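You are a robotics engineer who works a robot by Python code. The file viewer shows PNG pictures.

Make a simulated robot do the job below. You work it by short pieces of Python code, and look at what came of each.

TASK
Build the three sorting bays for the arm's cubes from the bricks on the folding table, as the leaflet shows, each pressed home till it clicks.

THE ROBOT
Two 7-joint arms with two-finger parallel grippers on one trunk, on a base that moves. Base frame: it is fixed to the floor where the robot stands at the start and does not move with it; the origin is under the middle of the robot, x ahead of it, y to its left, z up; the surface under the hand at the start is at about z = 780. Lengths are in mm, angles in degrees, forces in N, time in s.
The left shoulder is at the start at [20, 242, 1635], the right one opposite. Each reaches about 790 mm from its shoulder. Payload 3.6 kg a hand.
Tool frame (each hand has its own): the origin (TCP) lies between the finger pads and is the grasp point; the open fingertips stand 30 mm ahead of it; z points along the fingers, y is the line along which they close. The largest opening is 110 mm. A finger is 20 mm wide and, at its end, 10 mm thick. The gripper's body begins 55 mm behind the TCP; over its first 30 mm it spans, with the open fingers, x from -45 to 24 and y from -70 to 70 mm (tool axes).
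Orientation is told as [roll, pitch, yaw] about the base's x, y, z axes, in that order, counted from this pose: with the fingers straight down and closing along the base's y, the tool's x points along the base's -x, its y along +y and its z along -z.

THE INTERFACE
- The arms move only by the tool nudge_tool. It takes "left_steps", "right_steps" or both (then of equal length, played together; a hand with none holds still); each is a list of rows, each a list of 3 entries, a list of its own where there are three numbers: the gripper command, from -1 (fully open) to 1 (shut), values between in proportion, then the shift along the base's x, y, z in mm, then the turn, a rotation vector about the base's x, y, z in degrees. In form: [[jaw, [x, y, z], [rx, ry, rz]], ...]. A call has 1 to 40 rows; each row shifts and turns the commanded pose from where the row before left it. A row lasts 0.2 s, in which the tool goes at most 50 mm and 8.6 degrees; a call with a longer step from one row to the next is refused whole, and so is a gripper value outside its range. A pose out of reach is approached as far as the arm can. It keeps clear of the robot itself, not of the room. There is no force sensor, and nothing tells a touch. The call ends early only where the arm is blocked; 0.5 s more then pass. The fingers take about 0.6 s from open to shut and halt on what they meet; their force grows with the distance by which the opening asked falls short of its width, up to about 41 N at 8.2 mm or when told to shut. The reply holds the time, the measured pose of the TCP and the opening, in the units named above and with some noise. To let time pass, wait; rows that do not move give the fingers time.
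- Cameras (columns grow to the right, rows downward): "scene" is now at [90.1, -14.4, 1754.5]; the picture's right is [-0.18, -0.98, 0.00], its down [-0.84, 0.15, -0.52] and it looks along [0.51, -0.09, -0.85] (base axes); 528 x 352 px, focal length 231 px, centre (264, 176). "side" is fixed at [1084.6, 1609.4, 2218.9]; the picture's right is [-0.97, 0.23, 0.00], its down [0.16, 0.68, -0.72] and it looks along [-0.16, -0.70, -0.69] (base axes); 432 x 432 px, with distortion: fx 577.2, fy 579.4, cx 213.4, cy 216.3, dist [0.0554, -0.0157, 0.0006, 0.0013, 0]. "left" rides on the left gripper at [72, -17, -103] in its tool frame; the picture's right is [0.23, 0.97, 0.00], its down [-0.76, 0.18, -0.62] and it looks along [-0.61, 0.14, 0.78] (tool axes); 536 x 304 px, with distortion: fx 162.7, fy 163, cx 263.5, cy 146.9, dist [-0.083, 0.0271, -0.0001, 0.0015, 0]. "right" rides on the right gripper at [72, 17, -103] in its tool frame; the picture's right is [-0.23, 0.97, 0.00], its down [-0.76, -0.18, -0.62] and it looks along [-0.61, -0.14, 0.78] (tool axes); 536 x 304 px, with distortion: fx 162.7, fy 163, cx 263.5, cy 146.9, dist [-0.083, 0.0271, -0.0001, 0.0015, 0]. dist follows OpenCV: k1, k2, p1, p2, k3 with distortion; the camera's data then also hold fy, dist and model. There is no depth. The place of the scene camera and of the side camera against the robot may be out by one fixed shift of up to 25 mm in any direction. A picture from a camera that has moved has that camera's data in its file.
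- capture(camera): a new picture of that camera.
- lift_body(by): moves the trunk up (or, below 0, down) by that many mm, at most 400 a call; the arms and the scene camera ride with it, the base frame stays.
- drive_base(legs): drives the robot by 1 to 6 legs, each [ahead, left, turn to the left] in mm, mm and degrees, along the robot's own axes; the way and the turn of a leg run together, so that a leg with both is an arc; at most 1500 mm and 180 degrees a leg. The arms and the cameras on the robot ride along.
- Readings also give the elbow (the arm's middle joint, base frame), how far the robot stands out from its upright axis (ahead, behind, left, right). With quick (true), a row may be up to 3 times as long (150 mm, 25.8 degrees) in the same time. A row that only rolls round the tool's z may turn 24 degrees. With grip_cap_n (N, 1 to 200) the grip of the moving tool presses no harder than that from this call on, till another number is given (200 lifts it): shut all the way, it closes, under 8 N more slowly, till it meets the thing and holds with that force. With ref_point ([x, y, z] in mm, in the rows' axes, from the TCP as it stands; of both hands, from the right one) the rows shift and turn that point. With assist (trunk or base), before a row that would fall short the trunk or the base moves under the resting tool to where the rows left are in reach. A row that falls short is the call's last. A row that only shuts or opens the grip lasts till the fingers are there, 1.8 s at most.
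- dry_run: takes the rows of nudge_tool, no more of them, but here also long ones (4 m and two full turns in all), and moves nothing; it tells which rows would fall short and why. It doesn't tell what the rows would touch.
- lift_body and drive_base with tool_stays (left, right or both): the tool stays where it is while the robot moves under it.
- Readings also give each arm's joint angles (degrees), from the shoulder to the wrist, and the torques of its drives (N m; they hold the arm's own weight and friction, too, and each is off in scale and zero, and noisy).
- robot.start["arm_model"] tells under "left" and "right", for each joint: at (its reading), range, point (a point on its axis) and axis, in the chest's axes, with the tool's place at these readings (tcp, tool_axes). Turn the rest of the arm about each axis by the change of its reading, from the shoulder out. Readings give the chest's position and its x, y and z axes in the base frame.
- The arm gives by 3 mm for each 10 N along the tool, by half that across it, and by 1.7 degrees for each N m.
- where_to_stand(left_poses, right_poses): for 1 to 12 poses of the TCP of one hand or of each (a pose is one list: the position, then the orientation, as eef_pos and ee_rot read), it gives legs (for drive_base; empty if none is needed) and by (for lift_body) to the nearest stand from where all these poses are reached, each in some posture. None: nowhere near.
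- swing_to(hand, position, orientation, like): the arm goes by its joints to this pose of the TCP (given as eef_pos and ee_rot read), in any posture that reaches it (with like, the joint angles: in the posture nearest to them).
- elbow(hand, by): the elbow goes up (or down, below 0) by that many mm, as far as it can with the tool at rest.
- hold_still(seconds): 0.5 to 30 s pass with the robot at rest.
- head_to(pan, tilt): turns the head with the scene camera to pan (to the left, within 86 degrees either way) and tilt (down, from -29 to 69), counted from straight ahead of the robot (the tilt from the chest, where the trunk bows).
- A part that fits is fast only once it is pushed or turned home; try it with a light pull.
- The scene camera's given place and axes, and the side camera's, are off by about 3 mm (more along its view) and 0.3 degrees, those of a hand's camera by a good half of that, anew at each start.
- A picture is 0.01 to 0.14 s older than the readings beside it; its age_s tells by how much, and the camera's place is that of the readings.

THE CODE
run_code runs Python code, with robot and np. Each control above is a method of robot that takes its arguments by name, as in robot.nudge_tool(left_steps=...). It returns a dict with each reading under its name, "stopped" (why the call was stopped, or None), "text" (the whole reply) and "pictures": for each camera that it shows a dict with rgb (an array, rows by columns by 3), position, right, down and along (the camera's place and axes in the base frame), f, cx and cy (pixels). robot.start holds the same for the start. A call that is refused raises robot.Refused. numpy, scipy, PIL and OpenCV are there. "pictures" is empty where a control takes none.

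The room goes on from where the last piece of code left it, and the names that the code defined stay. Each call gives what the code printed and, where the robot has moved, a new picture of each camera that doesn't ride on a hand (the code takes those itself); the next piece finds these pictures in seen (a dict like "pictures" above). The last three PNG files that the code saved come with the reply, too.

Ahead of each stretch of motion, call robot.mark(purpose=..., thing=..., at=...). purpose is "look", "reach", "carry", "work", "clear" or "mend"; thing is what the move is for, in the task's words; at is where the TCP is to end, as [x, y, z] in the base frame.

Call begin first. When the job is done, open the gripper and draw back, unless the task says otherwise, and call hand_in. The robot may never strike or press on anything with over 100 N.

Request:
begin()

```text
The code runs in /workdir/runs/start0.
t: 0.0
left_eef_pos: [282.6, 34.6, 1125.5]
left_ee_rot: [0.1, 0.0, -0.1]
left_grip_width: 110.2
left_joint angles: [1.5, -2.9, -36.8, 90.8, 36.7, -114.9, 74.9]
left_joint torques: [6.48, -5.6, -0.29, 7.71, 0.09, -0.07, -0.11]
left_elbow: [51.6, 207.0, 1326.2]
right_eef_pos: [369.4, -297.6, 1109.0]
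right_ee_rot: [0.0, 0.0, 0.1]
right_grip_width: 109.9
right_joint angles: [7.6, -3.3, 14.5, 83.2, 30.1, -109.3, 21.2]
right_joint torques: [9.53, 0.71, -0.14, 5.35, 0.02, 0.07, -0.02]
right_elbow: [88.8, -230.8, 1329.4]
trunk travel left (down, up): [-748.0, 15.0]
robot x, y, heading: [-1.1, -0.4, 0.0]
stands out: [422.0, 270.0, 303.0, 368.0]
chest position: [-0.7, -1.4, 1634.0]
chest axes: [[1.0, 0.0, 0.0001], [0.0, 1.0, 0.0001], [-0.0001, -0.0001, 1.0]]
head pan, tilt: [-10.2, 58.7]
at 0 s; pictures: scene, side
```

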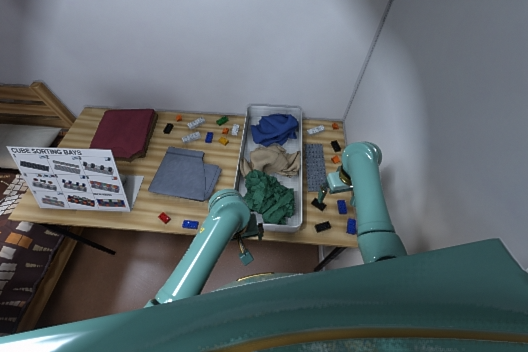

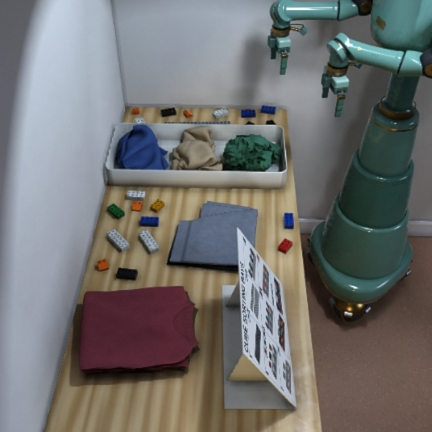

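```python
import numpy as np, cv2, json
from PIL import Image
S=robot.start
print(S.keys())
for k,v in S.items():
    if k not in('pictures','text'): print(k,v)
for k,p in S['pictures'].items():
    print(k,{a:b for a,b in p.items() if a!='rgb'})
def save(rgb,name,scale=3,crop=None):
    im=rgb
    if crop is not None:
        x0,y0,x1,y1=crop; im=im[y0:y1,x0:x1]
    im=cv2.resize(np.ascontiguousarray(im),None,fx=scale,fy=scale,interpolation=cv2.INTER_CUBIC)
    Image.fromarray(im).save(name)
save(S['pictures']['scene']['rgb'],'a.png',3)
save(S['pictures']['scene']['rgb'],'b.png',8,(0,135,150,225))
r=robot.capture(camera='right'); print(r.keys())
save(r['pictures']['right']['rgb'],'c.png',3)
```

```text
dict_keys(['stopped', 'text', 't', 'left_eef_pos', 'left_ee_rot', 'left_grip_width', 'left_joint angles', 'left_joint torques', 'left_elbow', 'right_eef_pos', 'right_ee_rot', 'right_grip_width', 'right_joint angles', 'right_joint torques', 'right_elbow', 'trunk travel left (down, up)', 'robot x, y, heading', 'stands out', 'chest position', 'chest axes', 'head pan, tilt', 'pictures', 'arm_model'])
stopped None
t 0.0
left_eef_pos [282.6, 34.6, 1125.5]
left_ee_rot [0.1, 0.0, -0.1]
left_grip_width 110.2
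left_joint angles [1.5, -2.9, -36.8, 90.8, 36.7, -114.9, 74.9]
left_joint torques [6.48, -5.6, -0.29, 7.71, 0.09, -0.07, -0.11]
left_elbow [51.6, 207.0, 1326.2]
right_eef_pos [369.4, -297.6, 1109.0]
right_ee_rot [0.0, 0.0, 0.1]
right_grip_width 109.9
right_joint angles [7.6, -3.3, 14.5, 83.2, 30.1, -109.3, 21.2]
right_joint torques [9.53, 0.71, -0.14, 5.35, 0.02, 0.07, -0.02]
right_elbow [88.8, -230.8, 1329.4]
trunk travel left (down, up) [-748.0, 15.0]
robot x, y, heading [-1.1, -0.4, 0.0]
stands out [422.0, 270.0, 303.0, 368.0]
chest position [-0.7, -1.4, 1634.0]
chest axes [[1.0, 0.0, 0.0001], [0.0, 1.0, 0.0001], [-0.0001, -0.0001, 1.0]]
head pan, tilt [-10.2, 58.7]
arm_model {'left': {'at': [1.5, -2.94, -36.83, 90.79, 36.65, -114.92, 74.9], 'range': [[-66.0, 170.0], [-23.0, 147.0], [-147.0, 147.0], [2.0, 144.0], [-164.0, 164.0], [-164.0, 164.0], [-172.0, 172.0]], 'point': [[19.6, 173.8, 0.2], [19.6, 241.8, 0.2], [22.1, 237.0, -93.2], [51.2, 208.4, -309.7], [125.9, 151.5, -332.8], [282.3, 34.4, -319.9], [282.3, 34.4, -374.9]], 'axis': [[0.0, -1.0, 0.0001], [0.9996, 0.0, 0.0265], [-0.0264, 0.0514, 0.9983], [-0.6003, -0.7994, 0.0252], [-0.7989, 0.5978, -0.0656], [-0.8359, -0.2255, 0.5004], [0.0002, 0.0, 1.0]], 'slides': [False, False, False, False, False, False, False], 'tcp': [282.3, 34.4, -509.9], 'tool_axes': [[-1.0, 0.0, 0.0002], [0.0, 1.0, 0.0], [-0.0002, 0.0, -1.0]]}, 'right': {'at': [7.63, -3.29, 14.46, 83.23, 30.11, -109.27, 21.24], 'range': [[-66.0, 170.0], [-23.0, 147.0], [-147.0, 147.0], [2.0, 144.0], [-164.0, 164.0], [-164.0, 164.0], [-172.0, 172.0]], 'point': [[19.6, -173.5, 0.3], [19.6, -241.6, 0.3], [32.0, -236.2, -92.3], [89.1, -231.0, -305.1], [179.0, -250.6, -334.4], [369.1, -297.8, -335.0], [369.1, -297.8, -390.0]], 'axis': [[0.0, -1.0, 0.0001], [-0.9911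, 0.0, -0.133], [0.1327, 0.0574, -0.9895], [-0.2401, -0.9667, -0.0882], [0.9706, -0.2408, -0.0029], [0.3136, -0.8071, -0.5002], [-0.0003, -0.0001, -1.0]], 'slides': [False, False, False, False, False, False, False], 'tcp': [369.1, -297.8, -525.0], 'tool_axes': [[-1.0, 0.0, 0.0003], [0.0, 1.0, -0.0001], [-0.0003, -0.0001, -1.0]]}}
scene {'position': array([  90.1,  -14.4, 1754.5]), 'right': array([-0.1764, -0.9843,  0.    ]), 'down': array([-0.8413,  0.1508, -0.5191]), 'along': array([ 0.5109, -0.0915, -0.8547]), 'f': 231.4, 'cx': 264.0, 'cy': 176.0, 'age_s': 0.025}
right {'position': array([ 296.3, -280.3, 1213.6]), 'right': array([2.271e-01, 9.739e-01, 2.000e-04]), 'down': array([ 0.7612, -0.1776,  0.6238]), 'along': array([ 0.6075, -0.1415, -0.7816]), 'f': 162.7, 'cx': 263.5, 'cy': 146.9, 'fy': 163.0, 'dist': array([-0.083 ,  0.0271, -0.0001,  0.0015,  0.    ]), 'model': 'radial', 'age_s': 0.028}
left {'position': array([ 210.2,   17.4, 1228.3]), 'right': array([-0.2278,  0.9737, -0.    ]), 'down': array([0.7616, 0.1781, 0.623 ]), 'along': array([ 0.6067,  0.1419, -0.7822]), 'f': 162.7, 'cx': 263.5, 'cy': 146.9, 'fy': 163.0, 'dist': array([-0.083 ,  0.0271, -0.0001,  0.0015,  0.    ]), 'model': 'radial', 'age_s': 0.051}
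side {'position': array([1084.6, 1609.4, 2218.9]), 'right': array([-0.9736,  0.2283,  0.    ]), 'down': array([ 0.1584,  0.6754, -0.7202]), 'along': array([-0.1644, -0.7012, -0.6938]), 'f': 577.2, 'cx': 213.4, 'cy': 216.3, 'fy': 579.4, 'dist': array([ 0.0554, -0.0157,  0.0006,  0.0013,  0.    ]), 'model': 'radial', 'age_s': 0.121}
dict_keys(['stopped', 'text', 'taken', 'pictures'])
at 0 s; pictures: a.png, b.png, c.png
```

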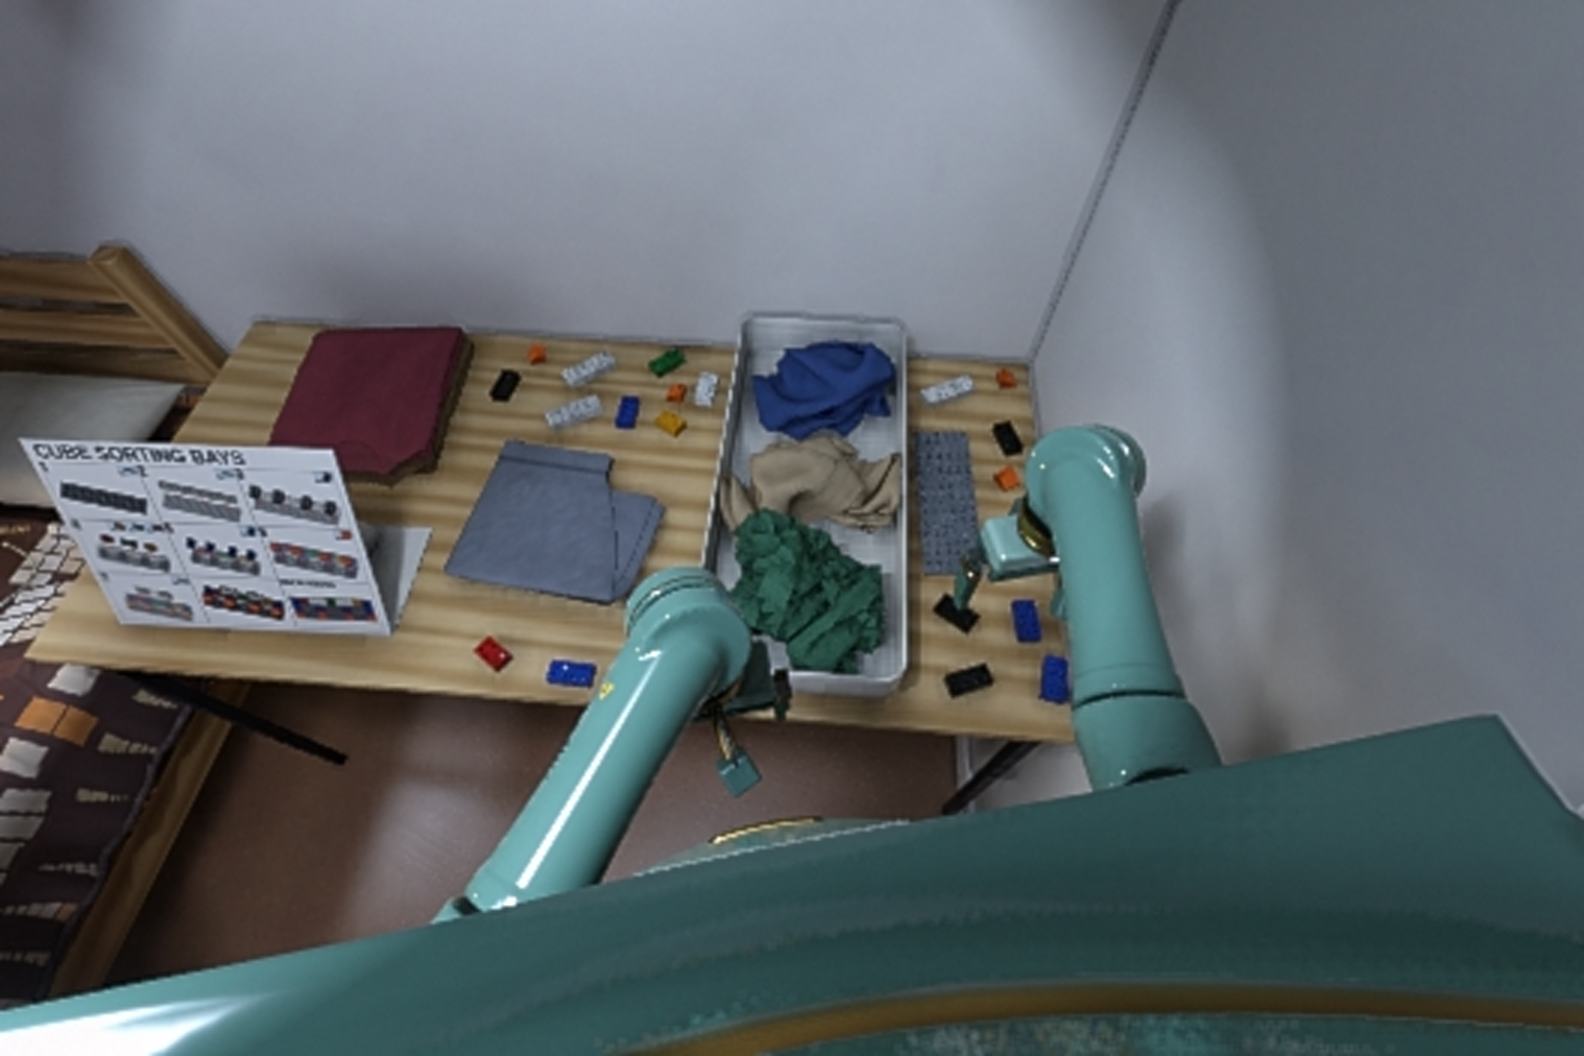

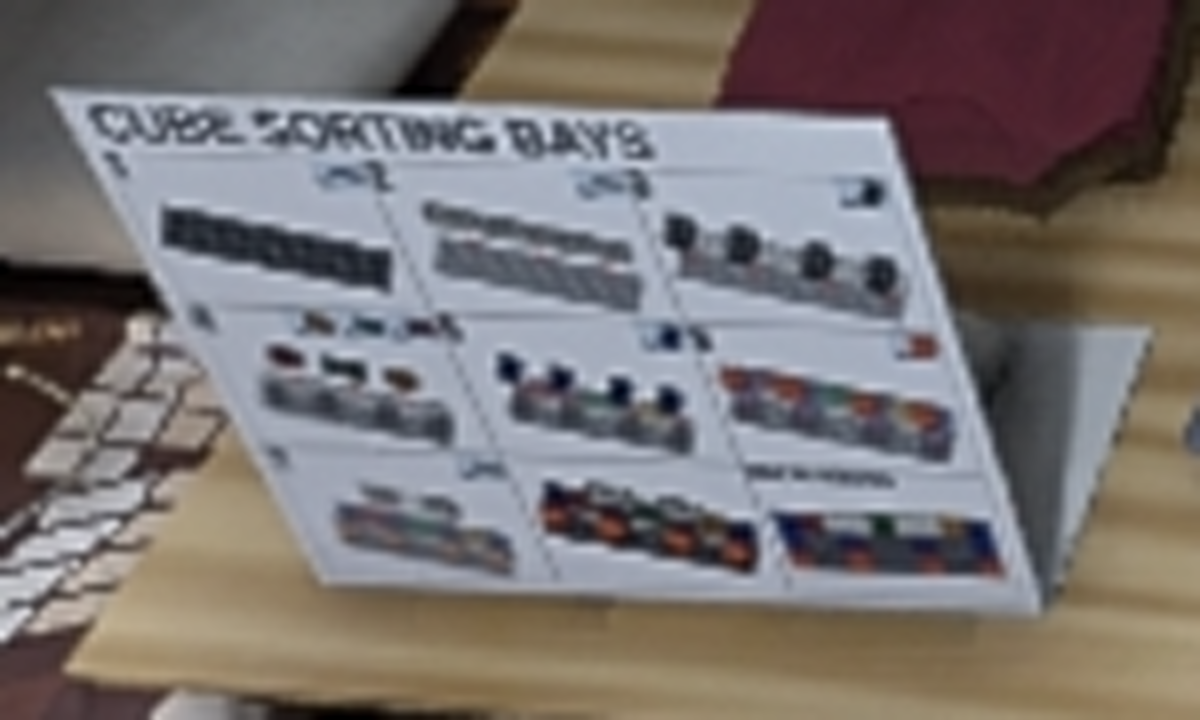

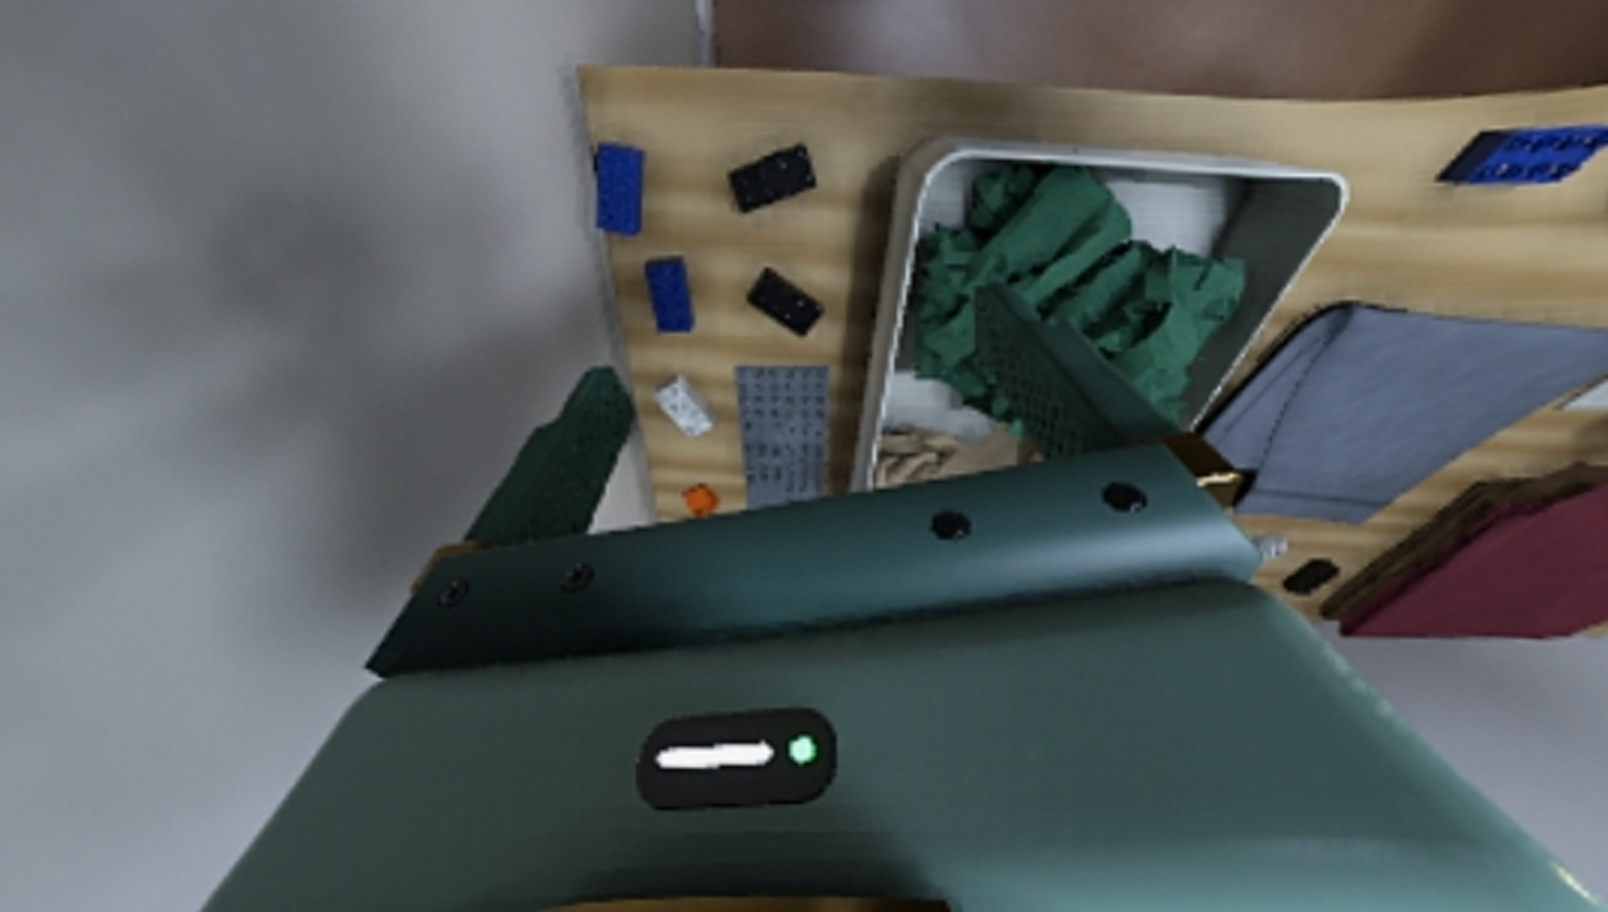

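```python
def cap(cam,n=1):
    ps=[robot.capture(camera=cam)['pictures'][cam] for i in range(n)]
    p=dict(ps[-1]); 
    if n>1: p['rgb']=np.mean([q['rgb'].astype(float) for q in ps],0).round().astype(np.uint8)
    return p
def KD(p):
    K=np.array([[p['f'],0,p['cx']],[0,p.get('fy',p['f']),p['cy']],[0,0,1.]])
    D=np.array(p.get('dist',np.zeros(5)),float)
    return K,D
def Rcam(p): return np.array([p['right'],p['down'],p['along']],float)
def proj(p,P):
    P=np.atleast_2d(np.array(P,float)); K,D=KD(p)
    c=(P-p['position'])@Rcam(p).T
    x=c[:,0]/c[:,2]; y=c[:,1]/c[:,2]; r2=x*x+y*y
    k=1+D[0]*r2+D[1]*r2**2+D[4]*r2**3
    xd=x*k+2*D[2]*x*y+D[3]*(r2+2*x*x); yd=y*k+D[2]*(r2+2*y*y)+2*D[3]*x*y
    return np.stack([K[0,0]*xd+K[0,2],K[1,1]*yd+K[1,2]],1)
def ray(p,uv):
    uv=np.atleast_2d(np.array(uv,float)); K,D=KD(p)
    n=cv2.undistortPointsIter(uv.reshape(-1,1,2),K,D,None,None,(cv2.TERM_CRITERIA_COUNT|cv2.TERM_CRITERIA_EPS,100,1e-9)).reshape(-1,2)
    d=np.c_[n,np.ones(len(n))]@Rcam(p)
    return d/np.linalg.norm(d,axis=1,keepdims=True)
def onz(p,uv,z):
    d=ray(p,uv); t=(z-p['position'][2])/d[:,2]
    return p['position']+d*t[:,None]
def ortho(p,z,x0,x1,y0,y1,s=2):
    # picture: up = +x, left = +y
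    xs=np.arange(x1,x0,-1/s); ys=np.arange(y1,y0,-1/s)
    X,Y=np.meshgrid(xs,ys,indexing='ij')
    P=np.c_[X.ravel(),Y.ravel(),np.full(X.size,z)]
    uv=proj(p,P).astype(np.float32)
    bad=((P-p['position'])@p['along'])<=1
    uv[bad]=-100
    return cv2.remap(np.ascontiguousarray(p['rgb']),uv[:,0].reshape(X.shape),uv[:,1].reshape(X.shape),cv2.INTER_CUBIC)
def grid(im,x0,x1,y0,y1,s,step=50,col=(255,255,0)):
    im=im.copy()
    for x in np.arange(np.ceil(x0/step)*step,x1,step):
        r=int((x1-x)*s); cv2.line(im,(0,r),(12,r),col,1); cv2.putText(im,str(int(x)),(14,r+4),0,0.4,col,1)
        for y in np.arange(np.ceil(y0/step)*step,y1,step):
            c=int((y1-y)*s); cv2.drawMarker(im,(c,r),col,cv2.MARKER_CROSS,5,1)
    for y in np.arange(np.ceil(y0/step)*step,y1,step):
        c=int((y1-y)*s); cv2.putText(im,str(int(y)),(c-12,12),0,0.4,col,1)
    return im
sc0=cap('scene',8); sd0=cap('side',8); l0=cap('left',8); r0=cap('right',8)
save(l0['rgb'],'a.png',3)
save(sd0['rgb'],'b.png',3)
Image.fromarray(grid(ortho(sc0,790,200,900,-520,1000,1.1),200,900,-520,1000,1.1,100)).save('c.png')
```

```text
at 0 s; pictures: a.png, b.png, c.png
```

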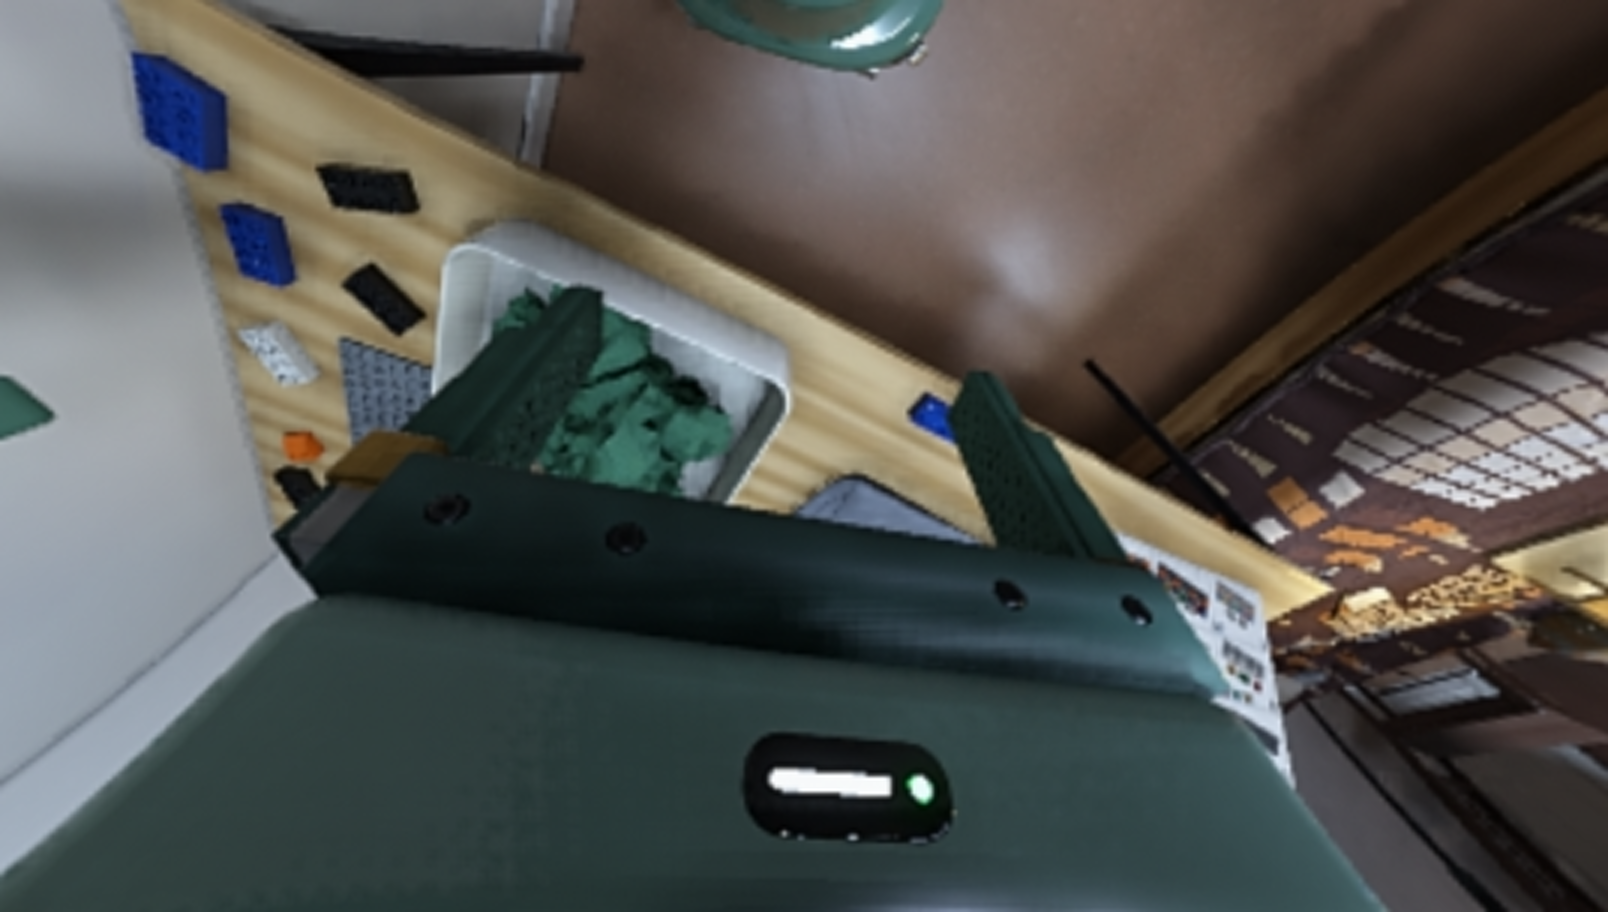

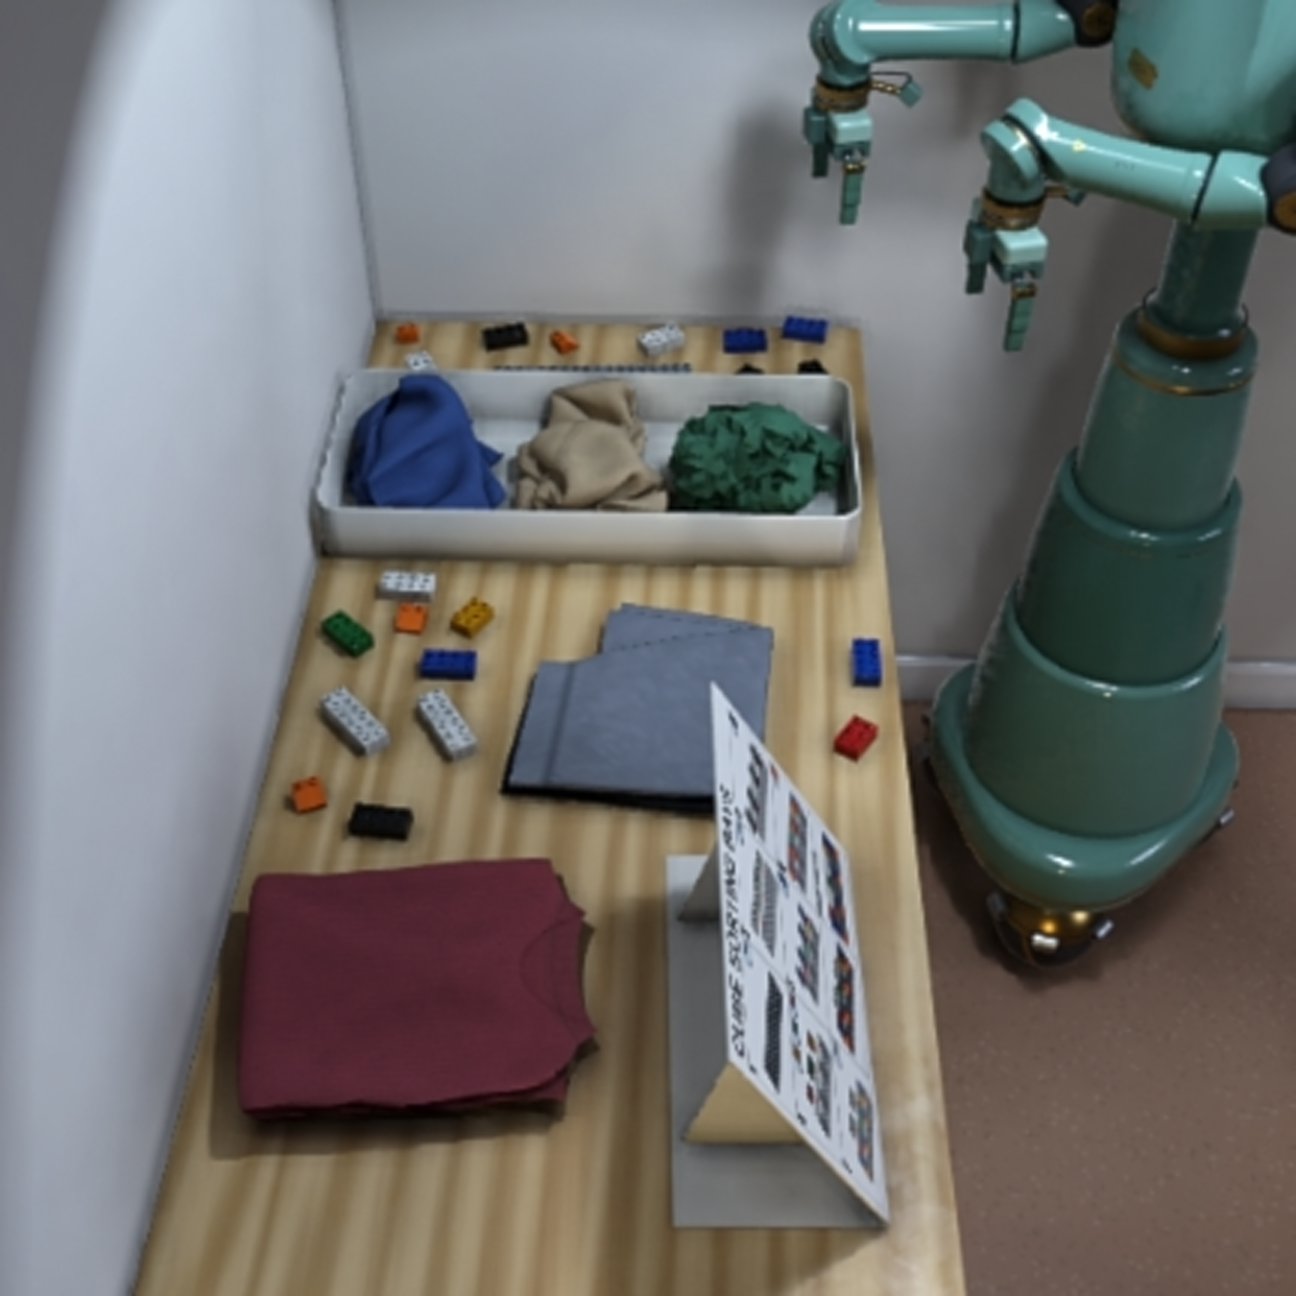

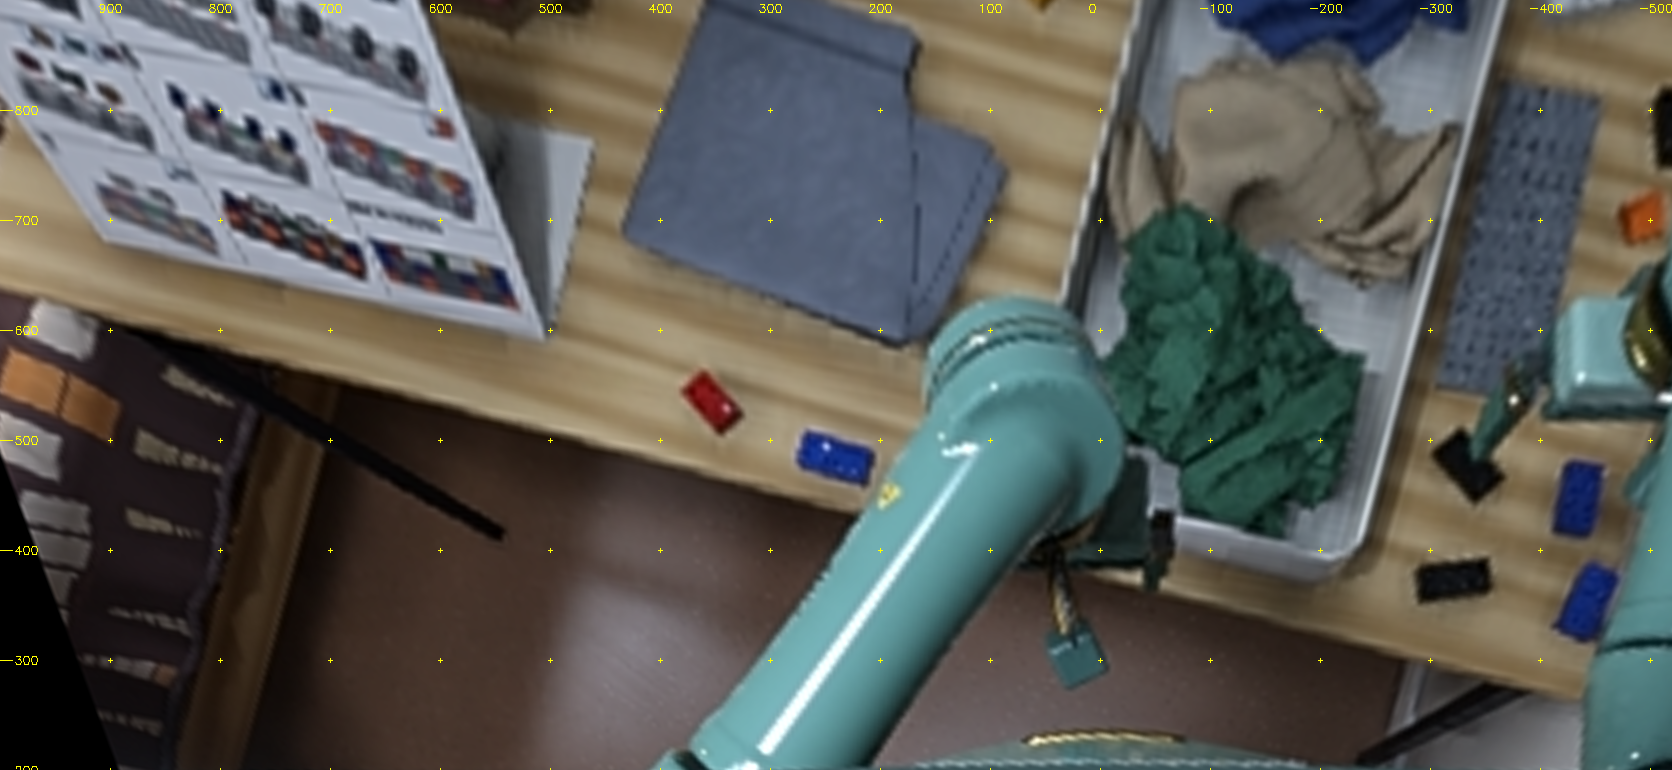

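```python
Image.fromarray(grid(ortho(sc0,790,200,1300,-700,900,1.0),200,1300,-700,900,1.0,100)).save('a.png')
Image.fromarray(grid(ortho(sd0,790,200,1300,-700,900,1.0),200,1300,-700,900,1.0,100)).save('b.png')
Image.fromarray(grid(ortho(r0,790,200,800,-650,-150,2),200,800,-650,-150,2,50)).save('c.png')
```

```text
at 0 s; pictures: a.png, b.png, c.png
```

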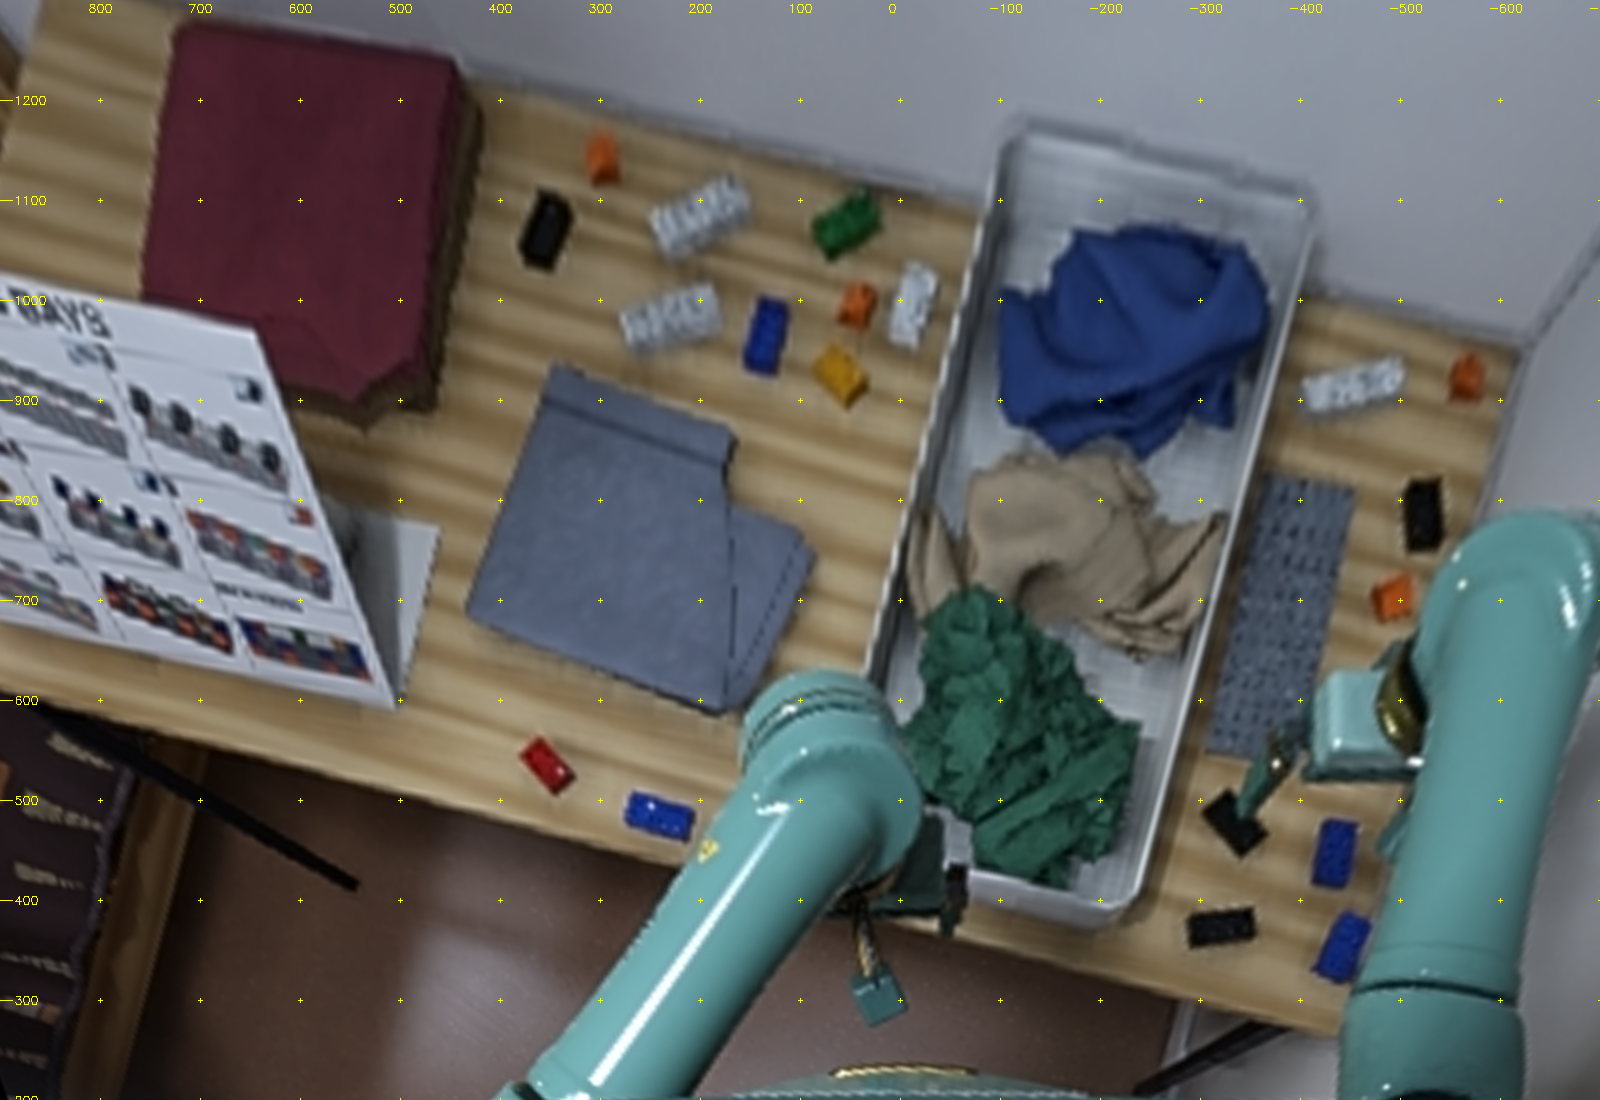

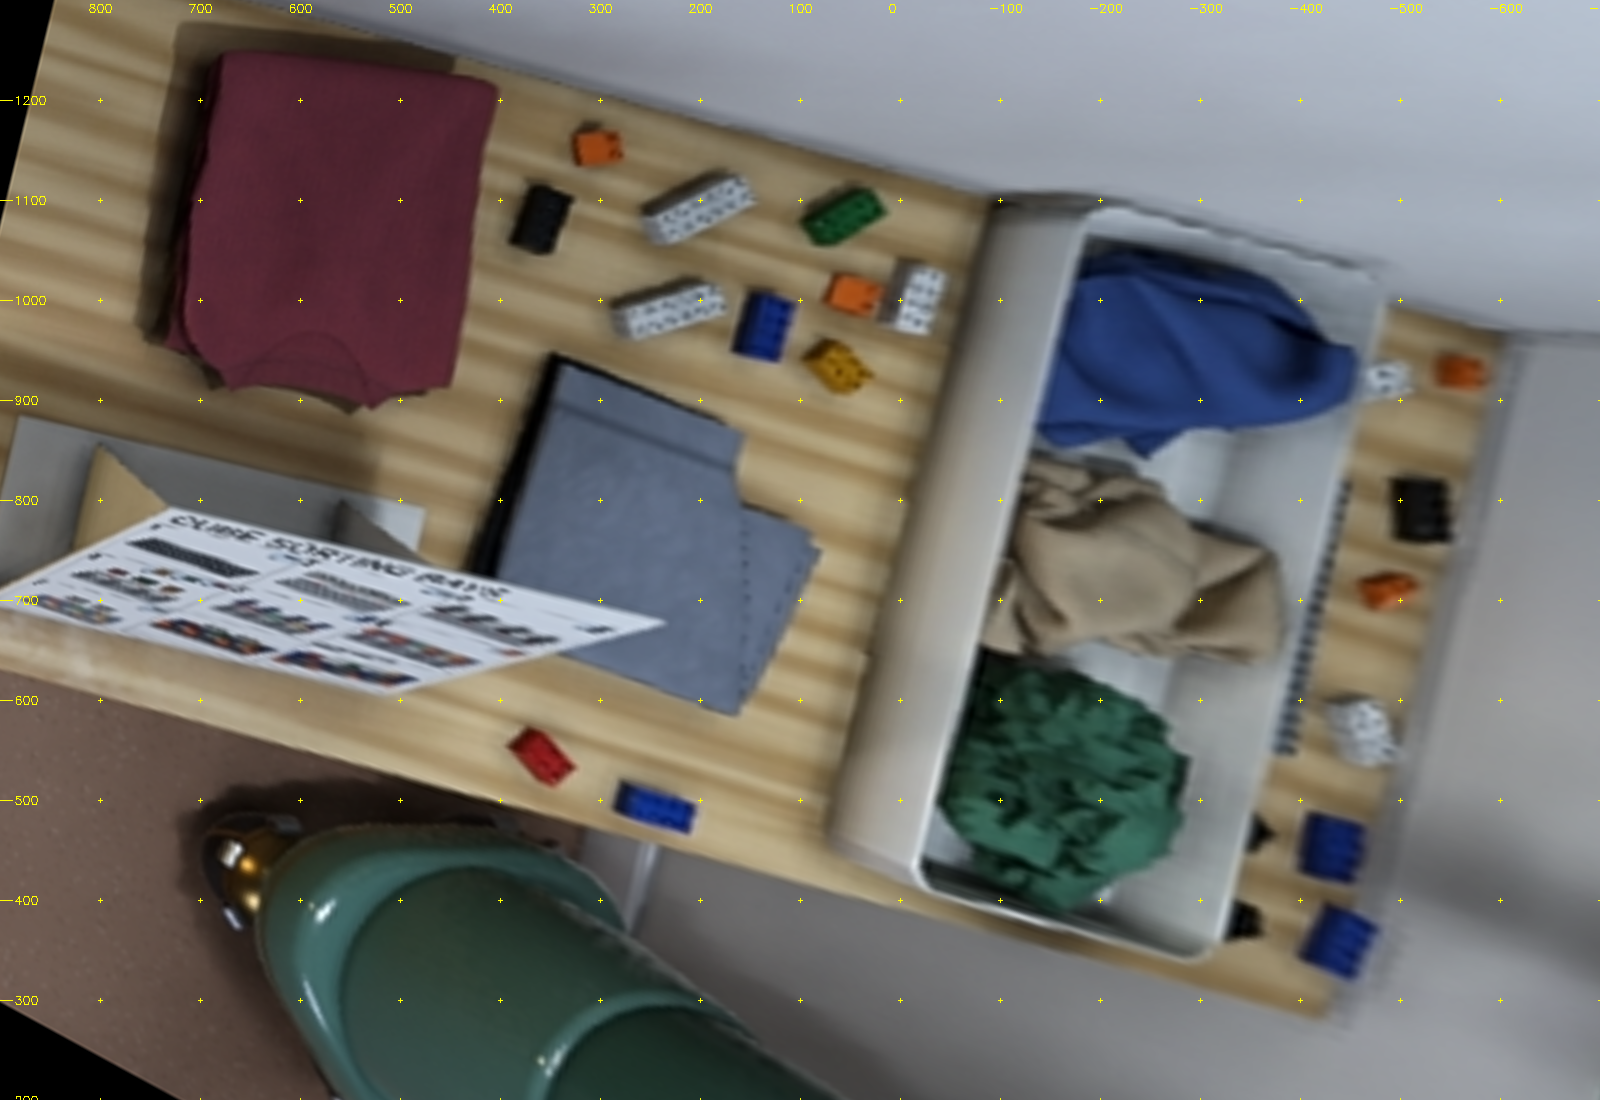

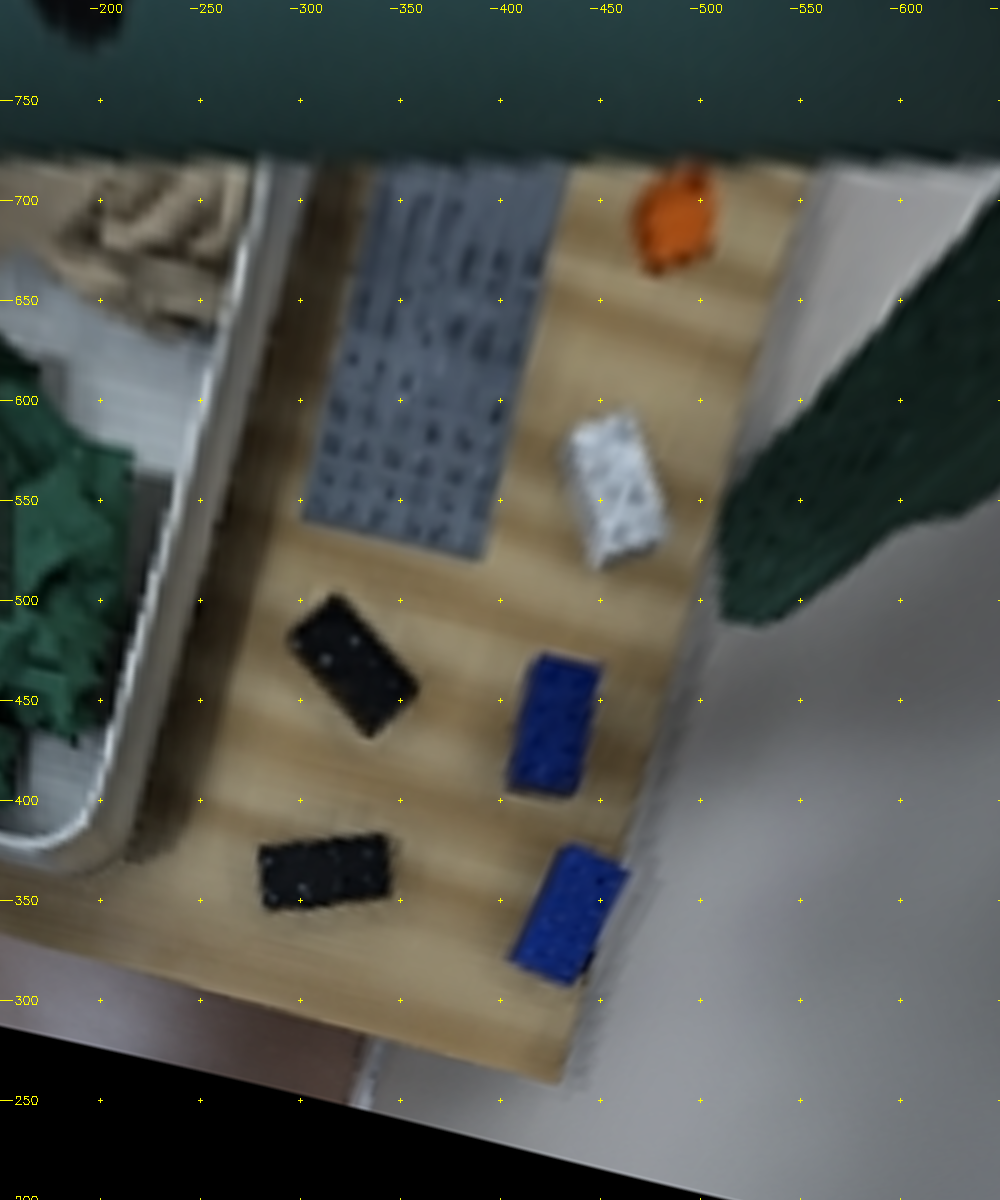

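```python
for nm,h,P in [('or far','left',[1145,300,820]),('w6','left',[985,228,820]),('w6r','right',[912,-453,820]),('orR','right',[922,-565,820]),('plate far','right',[800,-400,820]),('plate near','right',[560,-350,820]),('green','right',[1078,52,820])]:
    for rot in ([0,0,-13],[0,-30,-13]):
        try:
            r=robot.where_to_stand(**{h+'_poses':[P+rot]}); print(nm,rot,r['text'])
        except Exception as e: print(nm,e)
print(robot.dry_run(right_steps=[[-1,[430,-100,-290],[0,0,-13]]])['text'])
```

```text
or far [0, 0, -13] legs: [[375.0, 375.0, 0.0], [0.0, 0.0, -90.0]]
by: -500.0
or far [0, -30, -13] legs: [[375.0, 450.0, 0.0], [0.0, 0.0, -60.0]]
by: -500.0
w6 [0, 0, -13] legs: [[300.0, 225.0, 0.0], [0.0, 0.0, -60.0]]
by: -500.0
w6 [0, -30, -13] legs: [[225.0, 75.0, 0.0], [0.0, 0.0, -30.0]]
by: -500.0
w6r [0, 0, -13] legs: None
by: None
w6r [0, -30, -13] legs: [[225.0, -75.0, 0.0], [0.0, 0.0, 30.0]]
by: -400.0
orR [0, 0, -13] legs: None
by: None
orR [0, -30, -13] legs: None
by: None
plate far [0, 0, -13] legs: [[225.0, -75.0, 0.0], [0.0, 0.0, 30.0]]
by: -400.0
plate far [0, -30, -13] legs: [[75.0, 0.0, 0.0]]
by: -700.0
plate near [0, 0, -13] legs: []
by: -600.0
plate near [0, -30, -13] legs: []
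by: -400.0
green [0, 0, -13] legs: [[300.0, 150.0, 0.0], [0.0, 0.0, 60.0]]
by: -500.0
green [0, -30, -13] legs: [[375.0, 375.0, 0.0], [0.0, 0.0, 15.0]]
by: -500.0
right hand would fall short: row 1 (row 1: the arm is stretched; short by 411.0 mm and 10.0 degrees; no clear posture reaches the last pose from here; it does with the base 450.0 mm ahead and 0.0 to the left and the trunk moved by -300.0; with assist the robot looks for a place from which the rows are in reach)
at 0 s; pictures: scene, side
```

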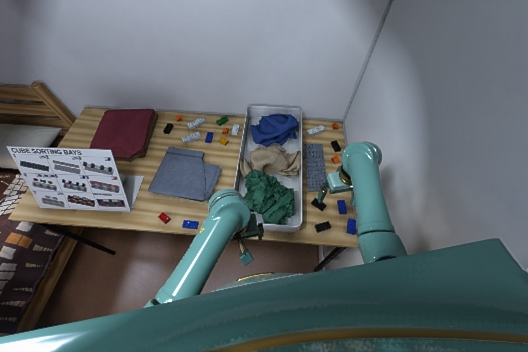

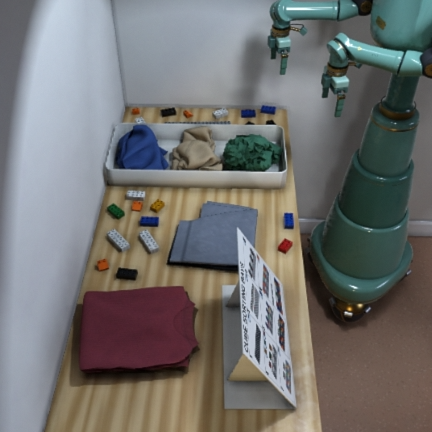

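```python
TH=np.radians(-13.2)
U=np.array([np.cos(TH),np.sin(TH),0]); V=np.array([-np.sin(TH),np.cos(TH),0]); Z=np.array([0,0,1.])
def uv(P):
    P=np.array(P,float); return np.stack([P@U,P@V,P@Z],-1)
def xy(u,v,z=0): return u*U+v*V+z*Z
np.set_printoptions(precision=1,suppress=True,linewidth=160)
def tri(obs):
    A=np.zeros((3,3));b=np.zeros(3)
    for p,px in obs:
        d=ray(p,px)[0]; M=np.eye(3)-np.outer(d,d); A+=M; b+=M@p['position']
    X=np.linalg.solve(A,b)
    return X,[np.round(proj(p,X)[0]-px,1) for p,px in obs]
f3=lambda x,y:((x+.5)/3-.5,(y+.5)/3-.5)
print('right leg foot',uv(onz(sc0,f3(945,810),0)),uv(onz(l0,f3(582,62),0)))
print('left leg foot',uv(onz(sc0,f3(345,762),0)),uv(onz(l0,f3(1088,362),0)))
print('wall foot scene',uv(onz(sc0,[f3(953,740),f3(958,800)],0)))
print('wall foot left',uv(onz(l0,[f3(573,5),f3(545,160)],0)))
print('wall foot right',uv(onz(r0,[f3(716,5),f3(716,60)],0)))
print('wall foot side',uv(onz(sd0,[f3(905,700),f3(1290,710)],0)))
for nm,obs in {'corner FR':[(r0,f3(578,66)),(sd0,f3(860,325))],'corner BR':[(sc0,f3(1030,365)),(sd0,f3(378,320))],
  'leaf BR':[(sc0,f3(391,635)),(sd0,f3(848,857))],'leaf TR':[(sc0,f3(334,448)),(sd0,f3(712,682))],'leaf TL':[(sc0,f3(20,438)),(sd0,f3(729,1060))],'leaf BL':[(sc0,f3(120,624)),(sd0,f3(887,1222))],
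  'tray BR rim':[(sc0,f3(903,322)),(sd0,f3(350,374))],'tray BL rim':[(sc0,f3(747,315)),(sd0,f3(322,505))],'tray FR rim':[(sc0,f3(900,678)),(sd0,f3(848,379)),(r0,f3(935,163))],
  'plate NR':[(r0,f3(737,367)),(l0,f3(340,338))],'plate NL':[(r0,f3(828,367)),(sc0,f3(924,574))]}.items():
    X,e=tri(obs); print(nm,uv(X),e)
# room corner: vertical line
for p,pts in((sc0,[f3(1175,3),f3(1040,345)]),(sd0,[f3(336,3),f3(376,305)])):
    d=uv(ray(p,pts)); print(uv(p['position']),d[:,1]/d[:,0]*1000)
save(sd0['rgb'],'a.png',5,(280,0,432,340))
save(sd0['rgb'],'b.png',8,(110,90,300,135))
```

```text
right leg foot [[ 394.9 -338.5    0. ]] [[ 376.9 -329.8    0. ]]
left leg foot [[ 428.  1126.5    0. ]] [[ 427.2 1142.5    0. ]]
wall foot scene [[ 560.8 -368.3    0. ]
 [ 419.1 -370.9    0. ]]
wall foot left [[ 294.2 -365.8    0. ]
 [ 594.6 -366.5    0. ]]
wall foot right [[ 251.9 -351.2    0. ]
 [ 338.6 -358.3    0. ]]
wall foot side [[ 216.4 -360.1    0. ]
 [-458.4 -336.6    0. ]]
corner FR [ 357.5 -361.4  784.2] [array([0.1, 4.6]), array([1.9, 0.3])]
corner BR [1083.4 -400.3  769.5] [array([-0. ,  0.1]), array([-0.1, -0.1])]
leaf BR [466.7 634.1 775.5] [array([ 0.1, -0.2]), array([0.4, 0.2])]
leaf TR [ 619.1  632.8 1036.8] [array([ 0.2, -0.3]), array([0.4, 0.2])]
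leaf TL [ 616.3 1052.5 1036. ] [array([ 0.6, -0.7]), array([1.3, 0.6])]
leaf BL [ 465.4 1050.   777. ] [array([ 0.9, -0.9]), array([1.8, 0.6])]
tray BR rim [1086.4 -141.4  857.2] [array([-0.4,  0.8]), array([-0.7, -0.9])]
tray BL rim [1085.3  145.8  862.5] [array([-0.3,  0.6]), array([-0.6, -0.6])]
tray FR rim [ 407.  -115.9  863.4] [array([-0.8,  0.1]), array([ 1. , -0.1]), array([-1.9,  2.4])]
plate NR [ 595.3 -258.3  792.6] [array([0.1, 0.3]), array([-0.1, -0.3])]
plate NL [ 597.4 -169.5  795.1] [array([-0.2,  1.3]), array([-0.2,  0.8])]
[  91.     6.6 1754.5] [-408.3 -413.6]
[ 688.4 1814.5 2218.9] [-5574.7 -5609. ]
at 0 s; pictures: a.png, b.png
```

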